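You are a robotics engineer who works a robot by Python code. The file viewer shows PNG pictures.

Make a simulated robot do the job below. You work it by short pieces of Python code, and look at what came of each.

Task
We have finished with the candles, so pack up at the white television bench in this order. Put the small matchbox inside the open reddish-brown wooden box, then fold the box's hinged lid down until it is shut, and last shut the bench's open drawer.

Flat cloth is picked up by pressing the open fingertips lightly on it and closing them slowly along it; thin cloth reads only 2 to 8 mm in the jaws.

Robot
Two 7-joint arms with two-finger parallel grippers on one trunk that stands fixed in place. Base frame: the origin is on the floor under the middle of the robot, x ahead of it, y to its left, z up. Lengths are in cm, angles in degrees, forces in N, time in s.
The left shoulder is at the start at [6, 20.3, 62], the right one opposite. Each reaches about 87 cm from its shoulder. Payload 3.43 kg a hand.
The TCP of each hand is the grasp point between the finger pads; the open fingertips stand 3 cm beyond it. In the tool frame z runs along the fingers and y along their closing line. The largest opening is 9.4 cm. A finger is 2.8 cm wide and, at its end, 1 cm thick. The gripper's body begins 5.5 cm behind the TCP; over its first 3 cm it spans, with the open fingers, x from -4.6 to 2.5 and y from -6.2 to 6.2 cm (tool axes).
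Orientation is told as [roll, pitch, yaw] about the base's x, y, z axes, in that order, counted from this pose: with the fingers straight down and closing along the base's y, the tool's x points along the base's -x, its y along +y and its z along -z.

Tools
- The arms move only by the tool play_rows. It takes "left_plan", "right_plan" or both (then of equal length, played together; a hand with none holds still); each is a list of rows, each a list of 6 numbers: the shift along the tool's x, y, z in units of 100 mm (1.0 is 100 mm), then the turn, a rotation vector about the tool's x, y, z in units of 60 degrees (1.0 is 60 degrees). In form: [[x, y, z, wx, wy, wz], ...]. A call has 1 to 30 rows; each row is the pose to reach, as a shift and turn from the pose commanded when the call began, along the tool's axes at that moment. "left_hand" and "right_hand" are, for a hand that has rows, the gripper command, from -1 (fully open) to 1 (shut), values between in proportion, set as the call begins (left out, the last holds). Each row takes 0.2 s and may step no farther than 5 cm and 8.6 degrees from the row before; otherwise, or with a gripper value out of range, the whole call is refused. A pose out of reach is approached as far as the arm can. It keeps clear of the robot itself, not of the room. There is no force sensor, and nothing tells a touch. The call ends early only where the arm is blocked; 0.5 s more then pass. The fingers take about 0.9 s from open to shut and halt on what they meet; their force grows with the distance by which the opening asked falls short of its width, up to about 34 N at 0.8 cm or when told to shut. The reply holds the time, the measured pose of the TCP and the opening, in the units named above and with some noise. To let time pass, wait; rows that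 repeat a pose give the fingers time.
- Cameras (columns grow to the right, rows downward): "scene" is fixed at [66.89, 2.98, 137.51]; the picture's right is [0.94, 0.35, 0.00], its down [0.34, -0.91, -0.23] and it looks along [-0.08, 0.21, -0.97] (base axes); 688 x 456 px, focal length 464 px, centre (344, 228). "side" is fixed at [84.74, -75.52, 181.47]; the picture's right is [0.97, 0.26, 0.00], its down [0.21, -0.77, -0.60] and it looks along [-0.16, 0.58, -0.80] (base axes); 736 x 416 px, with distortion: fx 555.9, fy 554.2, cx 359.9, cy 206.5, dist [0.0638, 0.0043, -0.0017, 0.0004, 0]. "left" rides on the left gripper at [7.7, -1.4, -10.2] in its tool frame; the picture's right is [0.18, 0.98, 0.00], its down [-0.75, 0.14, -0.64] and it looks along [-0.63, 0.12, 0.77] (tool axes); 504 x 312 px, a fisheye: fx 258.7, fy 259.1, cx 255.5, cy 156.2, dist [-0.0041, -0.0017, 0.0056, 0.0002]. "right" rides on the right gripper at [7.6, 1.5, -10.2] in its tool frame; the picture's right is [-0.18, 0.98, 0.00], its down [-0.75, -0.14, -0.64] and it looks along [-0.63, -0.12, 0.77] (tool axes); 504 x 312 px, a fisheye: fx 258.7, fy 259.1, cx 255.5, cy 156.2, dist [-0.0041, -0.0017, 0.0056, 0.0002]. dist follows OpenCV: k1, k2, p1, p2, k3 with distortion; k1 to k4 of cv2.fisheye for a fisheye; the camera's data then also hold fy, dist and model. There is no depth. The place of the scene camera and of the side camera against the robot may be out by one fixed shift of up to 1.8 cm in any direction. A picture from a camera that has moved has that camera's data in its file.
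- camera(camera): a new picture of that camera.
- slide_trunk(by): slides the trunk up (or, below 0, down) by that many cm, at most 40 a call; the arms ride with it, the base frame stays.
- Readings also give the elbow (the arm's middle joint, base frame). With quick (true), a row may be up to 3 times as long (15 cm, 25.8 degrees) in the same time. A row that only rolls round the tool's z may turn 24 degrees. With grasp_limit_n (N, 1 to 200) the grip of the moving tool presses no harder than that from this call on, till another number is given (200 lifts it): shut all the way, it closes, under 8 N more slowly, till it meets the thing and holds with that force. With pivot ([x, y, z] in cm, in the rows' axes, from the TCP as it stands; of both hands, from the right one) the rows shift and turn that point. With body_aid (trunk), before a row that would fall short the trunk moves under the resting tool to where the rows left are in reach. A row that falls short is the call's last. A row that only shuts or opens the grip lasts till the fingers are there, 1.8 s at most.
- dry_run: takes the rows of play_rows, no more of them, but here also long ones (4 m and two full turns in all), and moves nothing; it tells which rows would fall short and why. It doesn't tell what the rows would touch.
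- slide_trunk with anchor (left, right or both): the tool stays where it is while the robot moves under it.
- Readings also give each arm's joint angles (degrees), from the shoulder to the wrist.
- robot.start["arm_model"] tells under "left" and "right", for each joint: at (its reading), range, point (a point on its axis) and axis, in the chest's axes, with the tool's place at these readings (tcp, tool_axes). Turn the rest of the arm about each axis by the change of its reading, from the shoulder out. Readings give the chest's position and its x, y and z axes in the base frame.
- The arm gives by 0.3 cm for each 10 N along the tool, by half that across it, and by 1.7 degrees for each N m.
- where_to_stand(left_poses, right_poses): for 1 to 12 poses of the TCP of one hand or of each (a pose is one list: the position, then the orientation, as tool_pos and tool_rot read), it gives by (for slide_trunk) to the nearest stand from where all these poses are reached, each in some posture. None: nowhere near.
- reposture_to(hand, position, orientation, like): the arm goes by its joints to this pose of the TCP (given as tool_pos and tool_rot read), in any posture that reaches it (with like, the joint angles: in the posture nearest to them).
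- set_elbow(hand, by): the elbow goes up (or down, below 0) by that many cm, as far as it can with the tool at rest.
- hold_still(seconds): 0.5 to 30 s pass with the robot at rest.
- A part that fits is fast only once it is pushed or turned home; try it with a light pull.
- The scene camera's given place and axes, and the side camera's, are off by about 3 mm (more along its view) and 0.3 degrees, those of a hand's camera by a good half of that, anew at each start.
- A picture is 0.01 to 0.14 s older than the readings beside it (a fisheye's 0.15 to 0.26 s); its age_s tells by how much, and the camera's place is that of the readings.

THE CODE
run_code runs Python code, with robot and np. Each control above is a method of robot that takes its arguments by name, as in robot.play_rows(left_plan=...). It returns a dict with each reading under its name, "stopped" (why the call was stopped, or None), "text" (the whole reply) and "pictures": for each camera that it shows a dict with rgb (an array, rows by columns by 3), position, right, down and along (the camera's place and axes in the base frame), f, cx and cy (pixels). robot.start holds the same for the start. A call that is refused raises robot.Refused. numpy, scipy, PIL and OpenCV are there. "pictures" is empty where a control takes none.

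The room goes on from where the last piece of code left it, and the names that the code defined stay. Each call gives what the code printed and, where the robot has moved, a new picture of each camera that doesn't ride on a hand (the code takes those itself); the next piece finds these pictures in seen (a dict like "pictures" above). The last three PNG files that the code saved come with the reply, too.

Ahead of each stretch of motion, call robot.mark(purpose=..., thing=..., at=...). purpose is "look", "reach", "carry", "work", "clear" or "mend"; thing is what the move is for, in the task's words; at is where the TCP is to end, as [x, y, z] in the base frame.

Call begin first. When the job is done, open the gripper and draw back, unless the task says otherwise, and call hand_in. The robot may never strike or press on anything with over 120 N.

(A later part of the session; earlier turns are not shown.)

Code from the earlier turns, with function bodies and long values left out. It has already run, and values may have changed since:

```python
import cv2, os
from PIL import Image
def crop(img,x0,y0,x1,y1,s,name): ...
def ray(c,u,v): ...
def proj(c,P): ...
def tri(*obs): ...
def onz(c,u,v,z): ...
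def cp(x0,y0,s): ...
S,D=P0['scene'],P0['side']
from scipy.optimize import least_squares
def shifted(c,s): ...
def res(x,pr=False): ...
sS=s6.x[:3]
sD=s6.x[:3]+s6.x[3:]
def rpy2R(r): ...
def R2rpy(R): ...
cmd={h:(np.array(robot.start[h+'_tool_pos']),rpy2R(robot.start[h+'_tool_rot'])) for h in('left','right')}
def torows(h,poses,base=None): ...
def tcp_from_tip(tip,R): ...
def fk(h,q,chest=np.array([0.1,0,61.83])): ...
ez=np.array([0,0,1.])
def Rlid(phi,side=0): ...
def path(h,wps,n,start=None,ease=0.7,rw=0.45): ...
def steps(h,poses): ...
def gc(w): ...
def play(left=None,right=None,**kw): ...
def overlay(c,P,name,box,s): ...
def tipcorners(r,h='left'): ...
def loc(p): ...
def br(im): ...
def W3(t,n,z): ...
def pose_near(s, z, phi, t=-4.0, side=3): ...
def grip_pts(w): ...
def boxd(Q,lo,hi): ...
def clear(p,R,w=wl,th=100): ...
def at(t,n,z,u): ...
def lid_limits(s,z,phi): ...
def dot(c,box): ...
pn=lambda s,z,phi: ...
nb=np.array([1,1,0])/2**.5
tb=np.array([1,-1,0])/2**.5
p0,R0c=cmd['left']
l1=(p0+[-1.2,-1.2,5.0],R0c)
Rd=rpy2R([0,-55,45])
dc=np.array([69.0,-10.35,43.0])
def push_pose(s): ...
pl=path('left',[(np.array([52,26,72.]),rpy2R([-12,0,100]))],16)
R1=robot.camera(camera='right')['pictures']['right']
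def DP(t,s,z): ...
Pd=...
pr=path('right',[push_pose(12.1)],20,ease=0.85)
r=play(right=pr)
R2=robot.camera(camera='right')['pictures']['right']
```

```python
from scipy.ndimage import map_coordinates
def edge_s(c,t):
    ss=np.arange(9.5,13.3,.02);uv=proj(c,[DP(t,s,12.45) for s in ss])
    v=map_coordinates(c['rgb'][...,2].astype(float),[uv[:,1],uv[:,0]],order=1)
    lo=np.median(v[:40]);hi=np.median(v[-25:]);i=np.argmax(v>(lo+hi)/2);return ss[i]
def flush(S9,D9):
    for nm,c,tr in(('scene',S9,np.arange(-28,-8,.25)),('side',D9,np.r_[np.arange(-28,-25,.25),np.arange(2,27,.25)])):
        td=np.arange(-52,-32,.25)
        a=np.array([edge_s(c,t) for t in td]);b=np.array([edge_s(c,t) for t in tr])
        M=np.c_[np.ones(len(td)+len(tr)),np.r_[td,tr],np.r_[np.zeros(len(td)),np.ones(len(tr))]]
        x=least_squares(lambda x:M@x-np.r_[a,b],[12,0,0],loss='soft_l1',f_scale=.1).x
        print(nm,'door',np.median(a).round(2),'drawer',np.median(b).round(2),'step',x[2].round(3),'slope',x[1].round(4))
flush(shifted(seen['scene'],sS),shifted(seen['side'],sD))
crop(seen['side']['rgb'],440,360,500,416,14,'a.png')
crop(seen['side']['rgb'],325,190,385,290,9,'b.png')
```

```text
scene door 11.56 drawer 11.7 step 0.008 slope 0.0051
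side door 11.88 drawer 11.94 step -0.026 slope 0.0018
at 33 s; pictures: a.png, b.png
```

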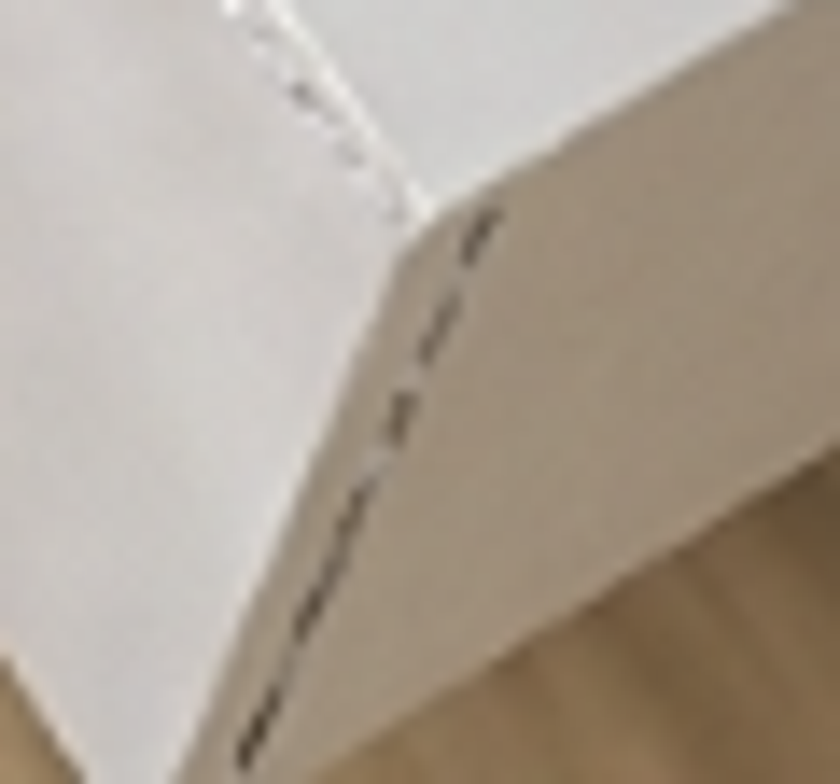

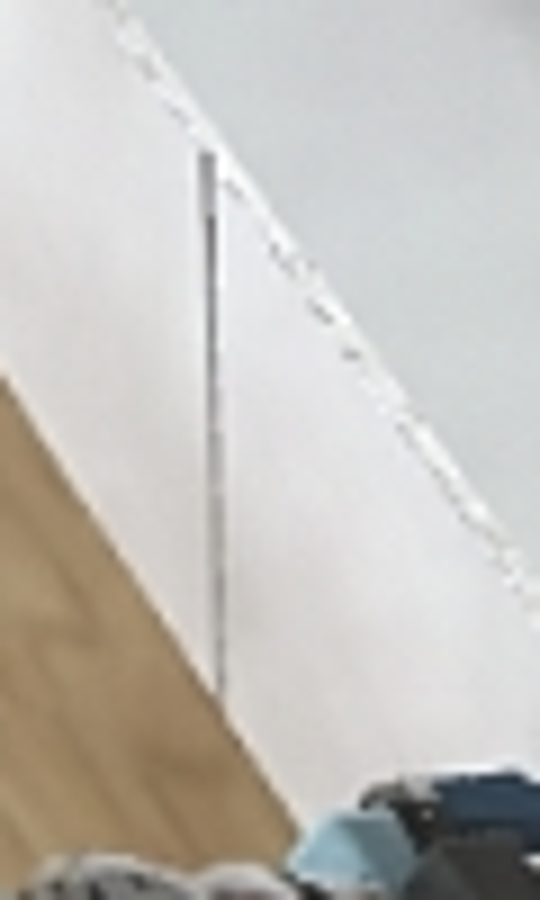

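```python
p0,R0c=cmd['right']
pr=path('right',[(p0-4*nb+0.8*ez,R0c),(p0-11*nb+6*ez,rpy2R([0,-45,45]))],7)
print(steps('right',pr))
robot.mark(purpose='clear',thing="bench's drawer",at=[round(float(x),1) for x in pr[-1][0]])
r=play(right=pr)
S9=shifted(robot.camera(camera='scene')['pictures']['scene'],sS);D9=shifted(robot.camera(camera='side')['pictures']['side'],sD)
flush(S9,D9)
df=np.abs(cv2.GaussianBlur(S9['rgb'],(3,3),0).astype(int)-cv2.GaussianBlur(S['rgb'],(3,3),0)).max(2)
Image.fromarray(np.clip(df*3,0,255).astype(np.uint8)).save('a.png')
crop(br(D9['rgb']),350,120,490,240,7,'b.png')
```

```text
(np.float64(2.3837782684492033), np.float64(2.8157700647062676))
t: 34.7
left_tool_pos: [51.83, 25.83, 72.23]
left_tool_rot: [-11.8, 0.0, 100.0]
left_opening: 9.37
left_joint angles: [-6.8, 10.8, 1.6, 90.4, -25.0, 71.2, 113.0]
left_elbow: [15.83, 30.4, 93.29]
right_tool_pos: [67.36, -11.98, 51.02]
right_tool_rot: [-0.2, -45.1, 44.7]
right_opening: 9.4
right_joint angles: [10.7, 41.8, 14.7, 92.6, 15.9, 16.4, -66.7]
right_elbow: [31.2, -31.8, 82.36]
right joints allow a turn about the tool's z of: [280.0, -170.0]
trunk travel left (down, up): [-17.5, 7.5]
chest position: [0.21, -0.04, 61.89]
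chest axes: [[1.0, 0.0, -0.0027], [0.0, 1.0, -0.0001], [0.0027, 0.0001, 1.0]]
right aim [ 67.47 -11.88  50.72] [  0. -45.  45.]
scene door 11.56 drawer 11.7 step 0.01 slope 0.005
side door 11.88 drawer 11.96 step -0.025 slope 0.0018
at 35 s; pictures: scene, side, a.png, b.png
```

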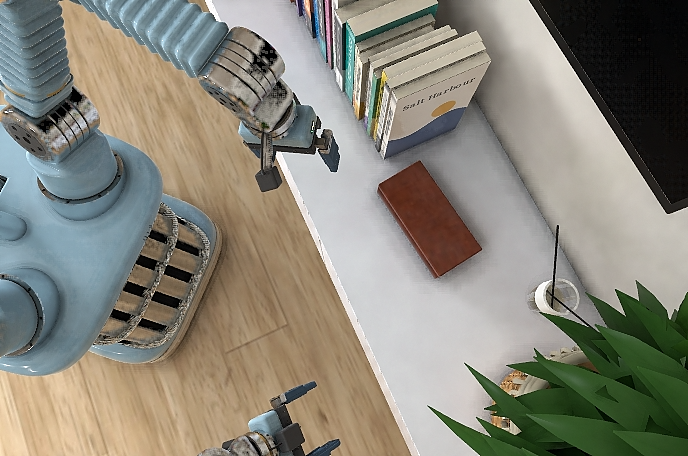

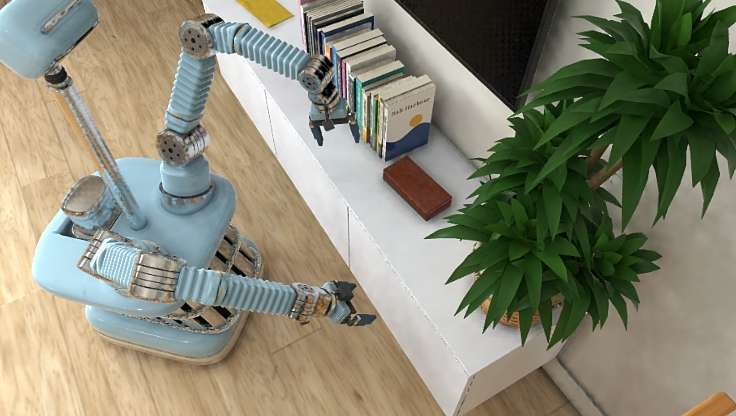

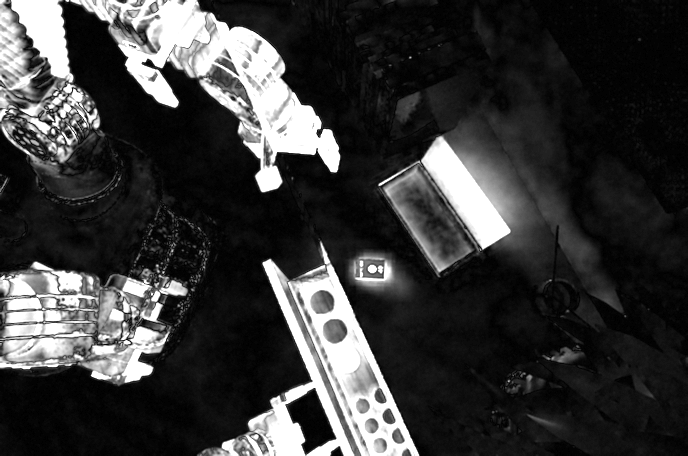

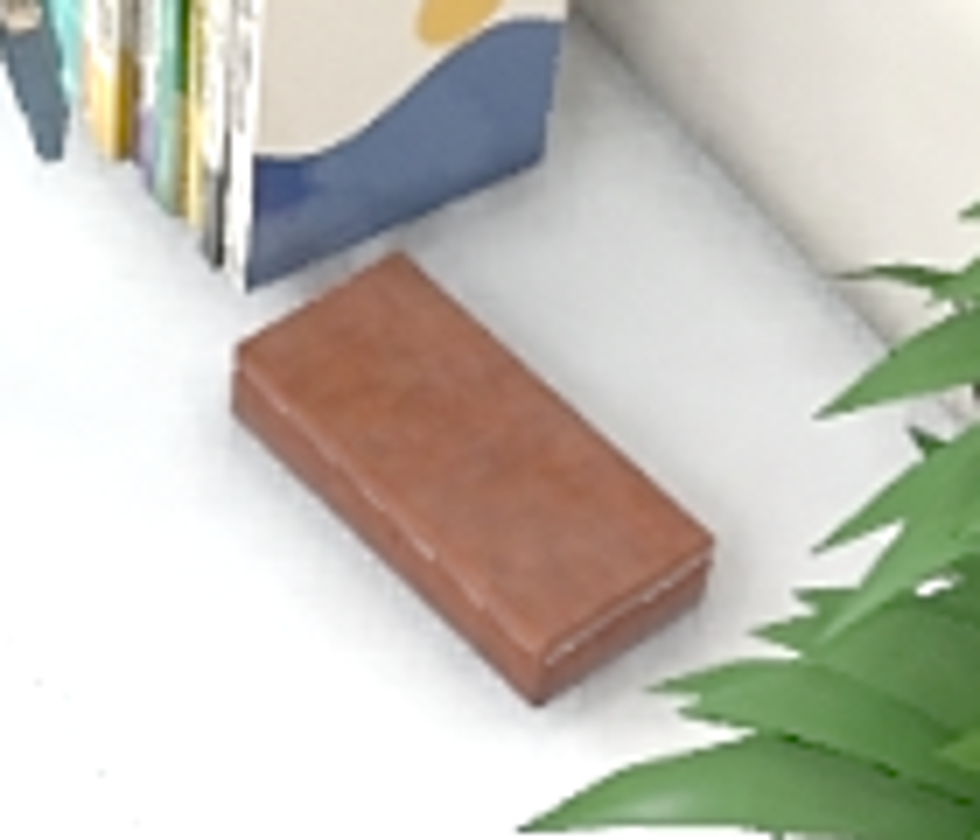

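Request:
hand_in()

```text
Handed in.
```

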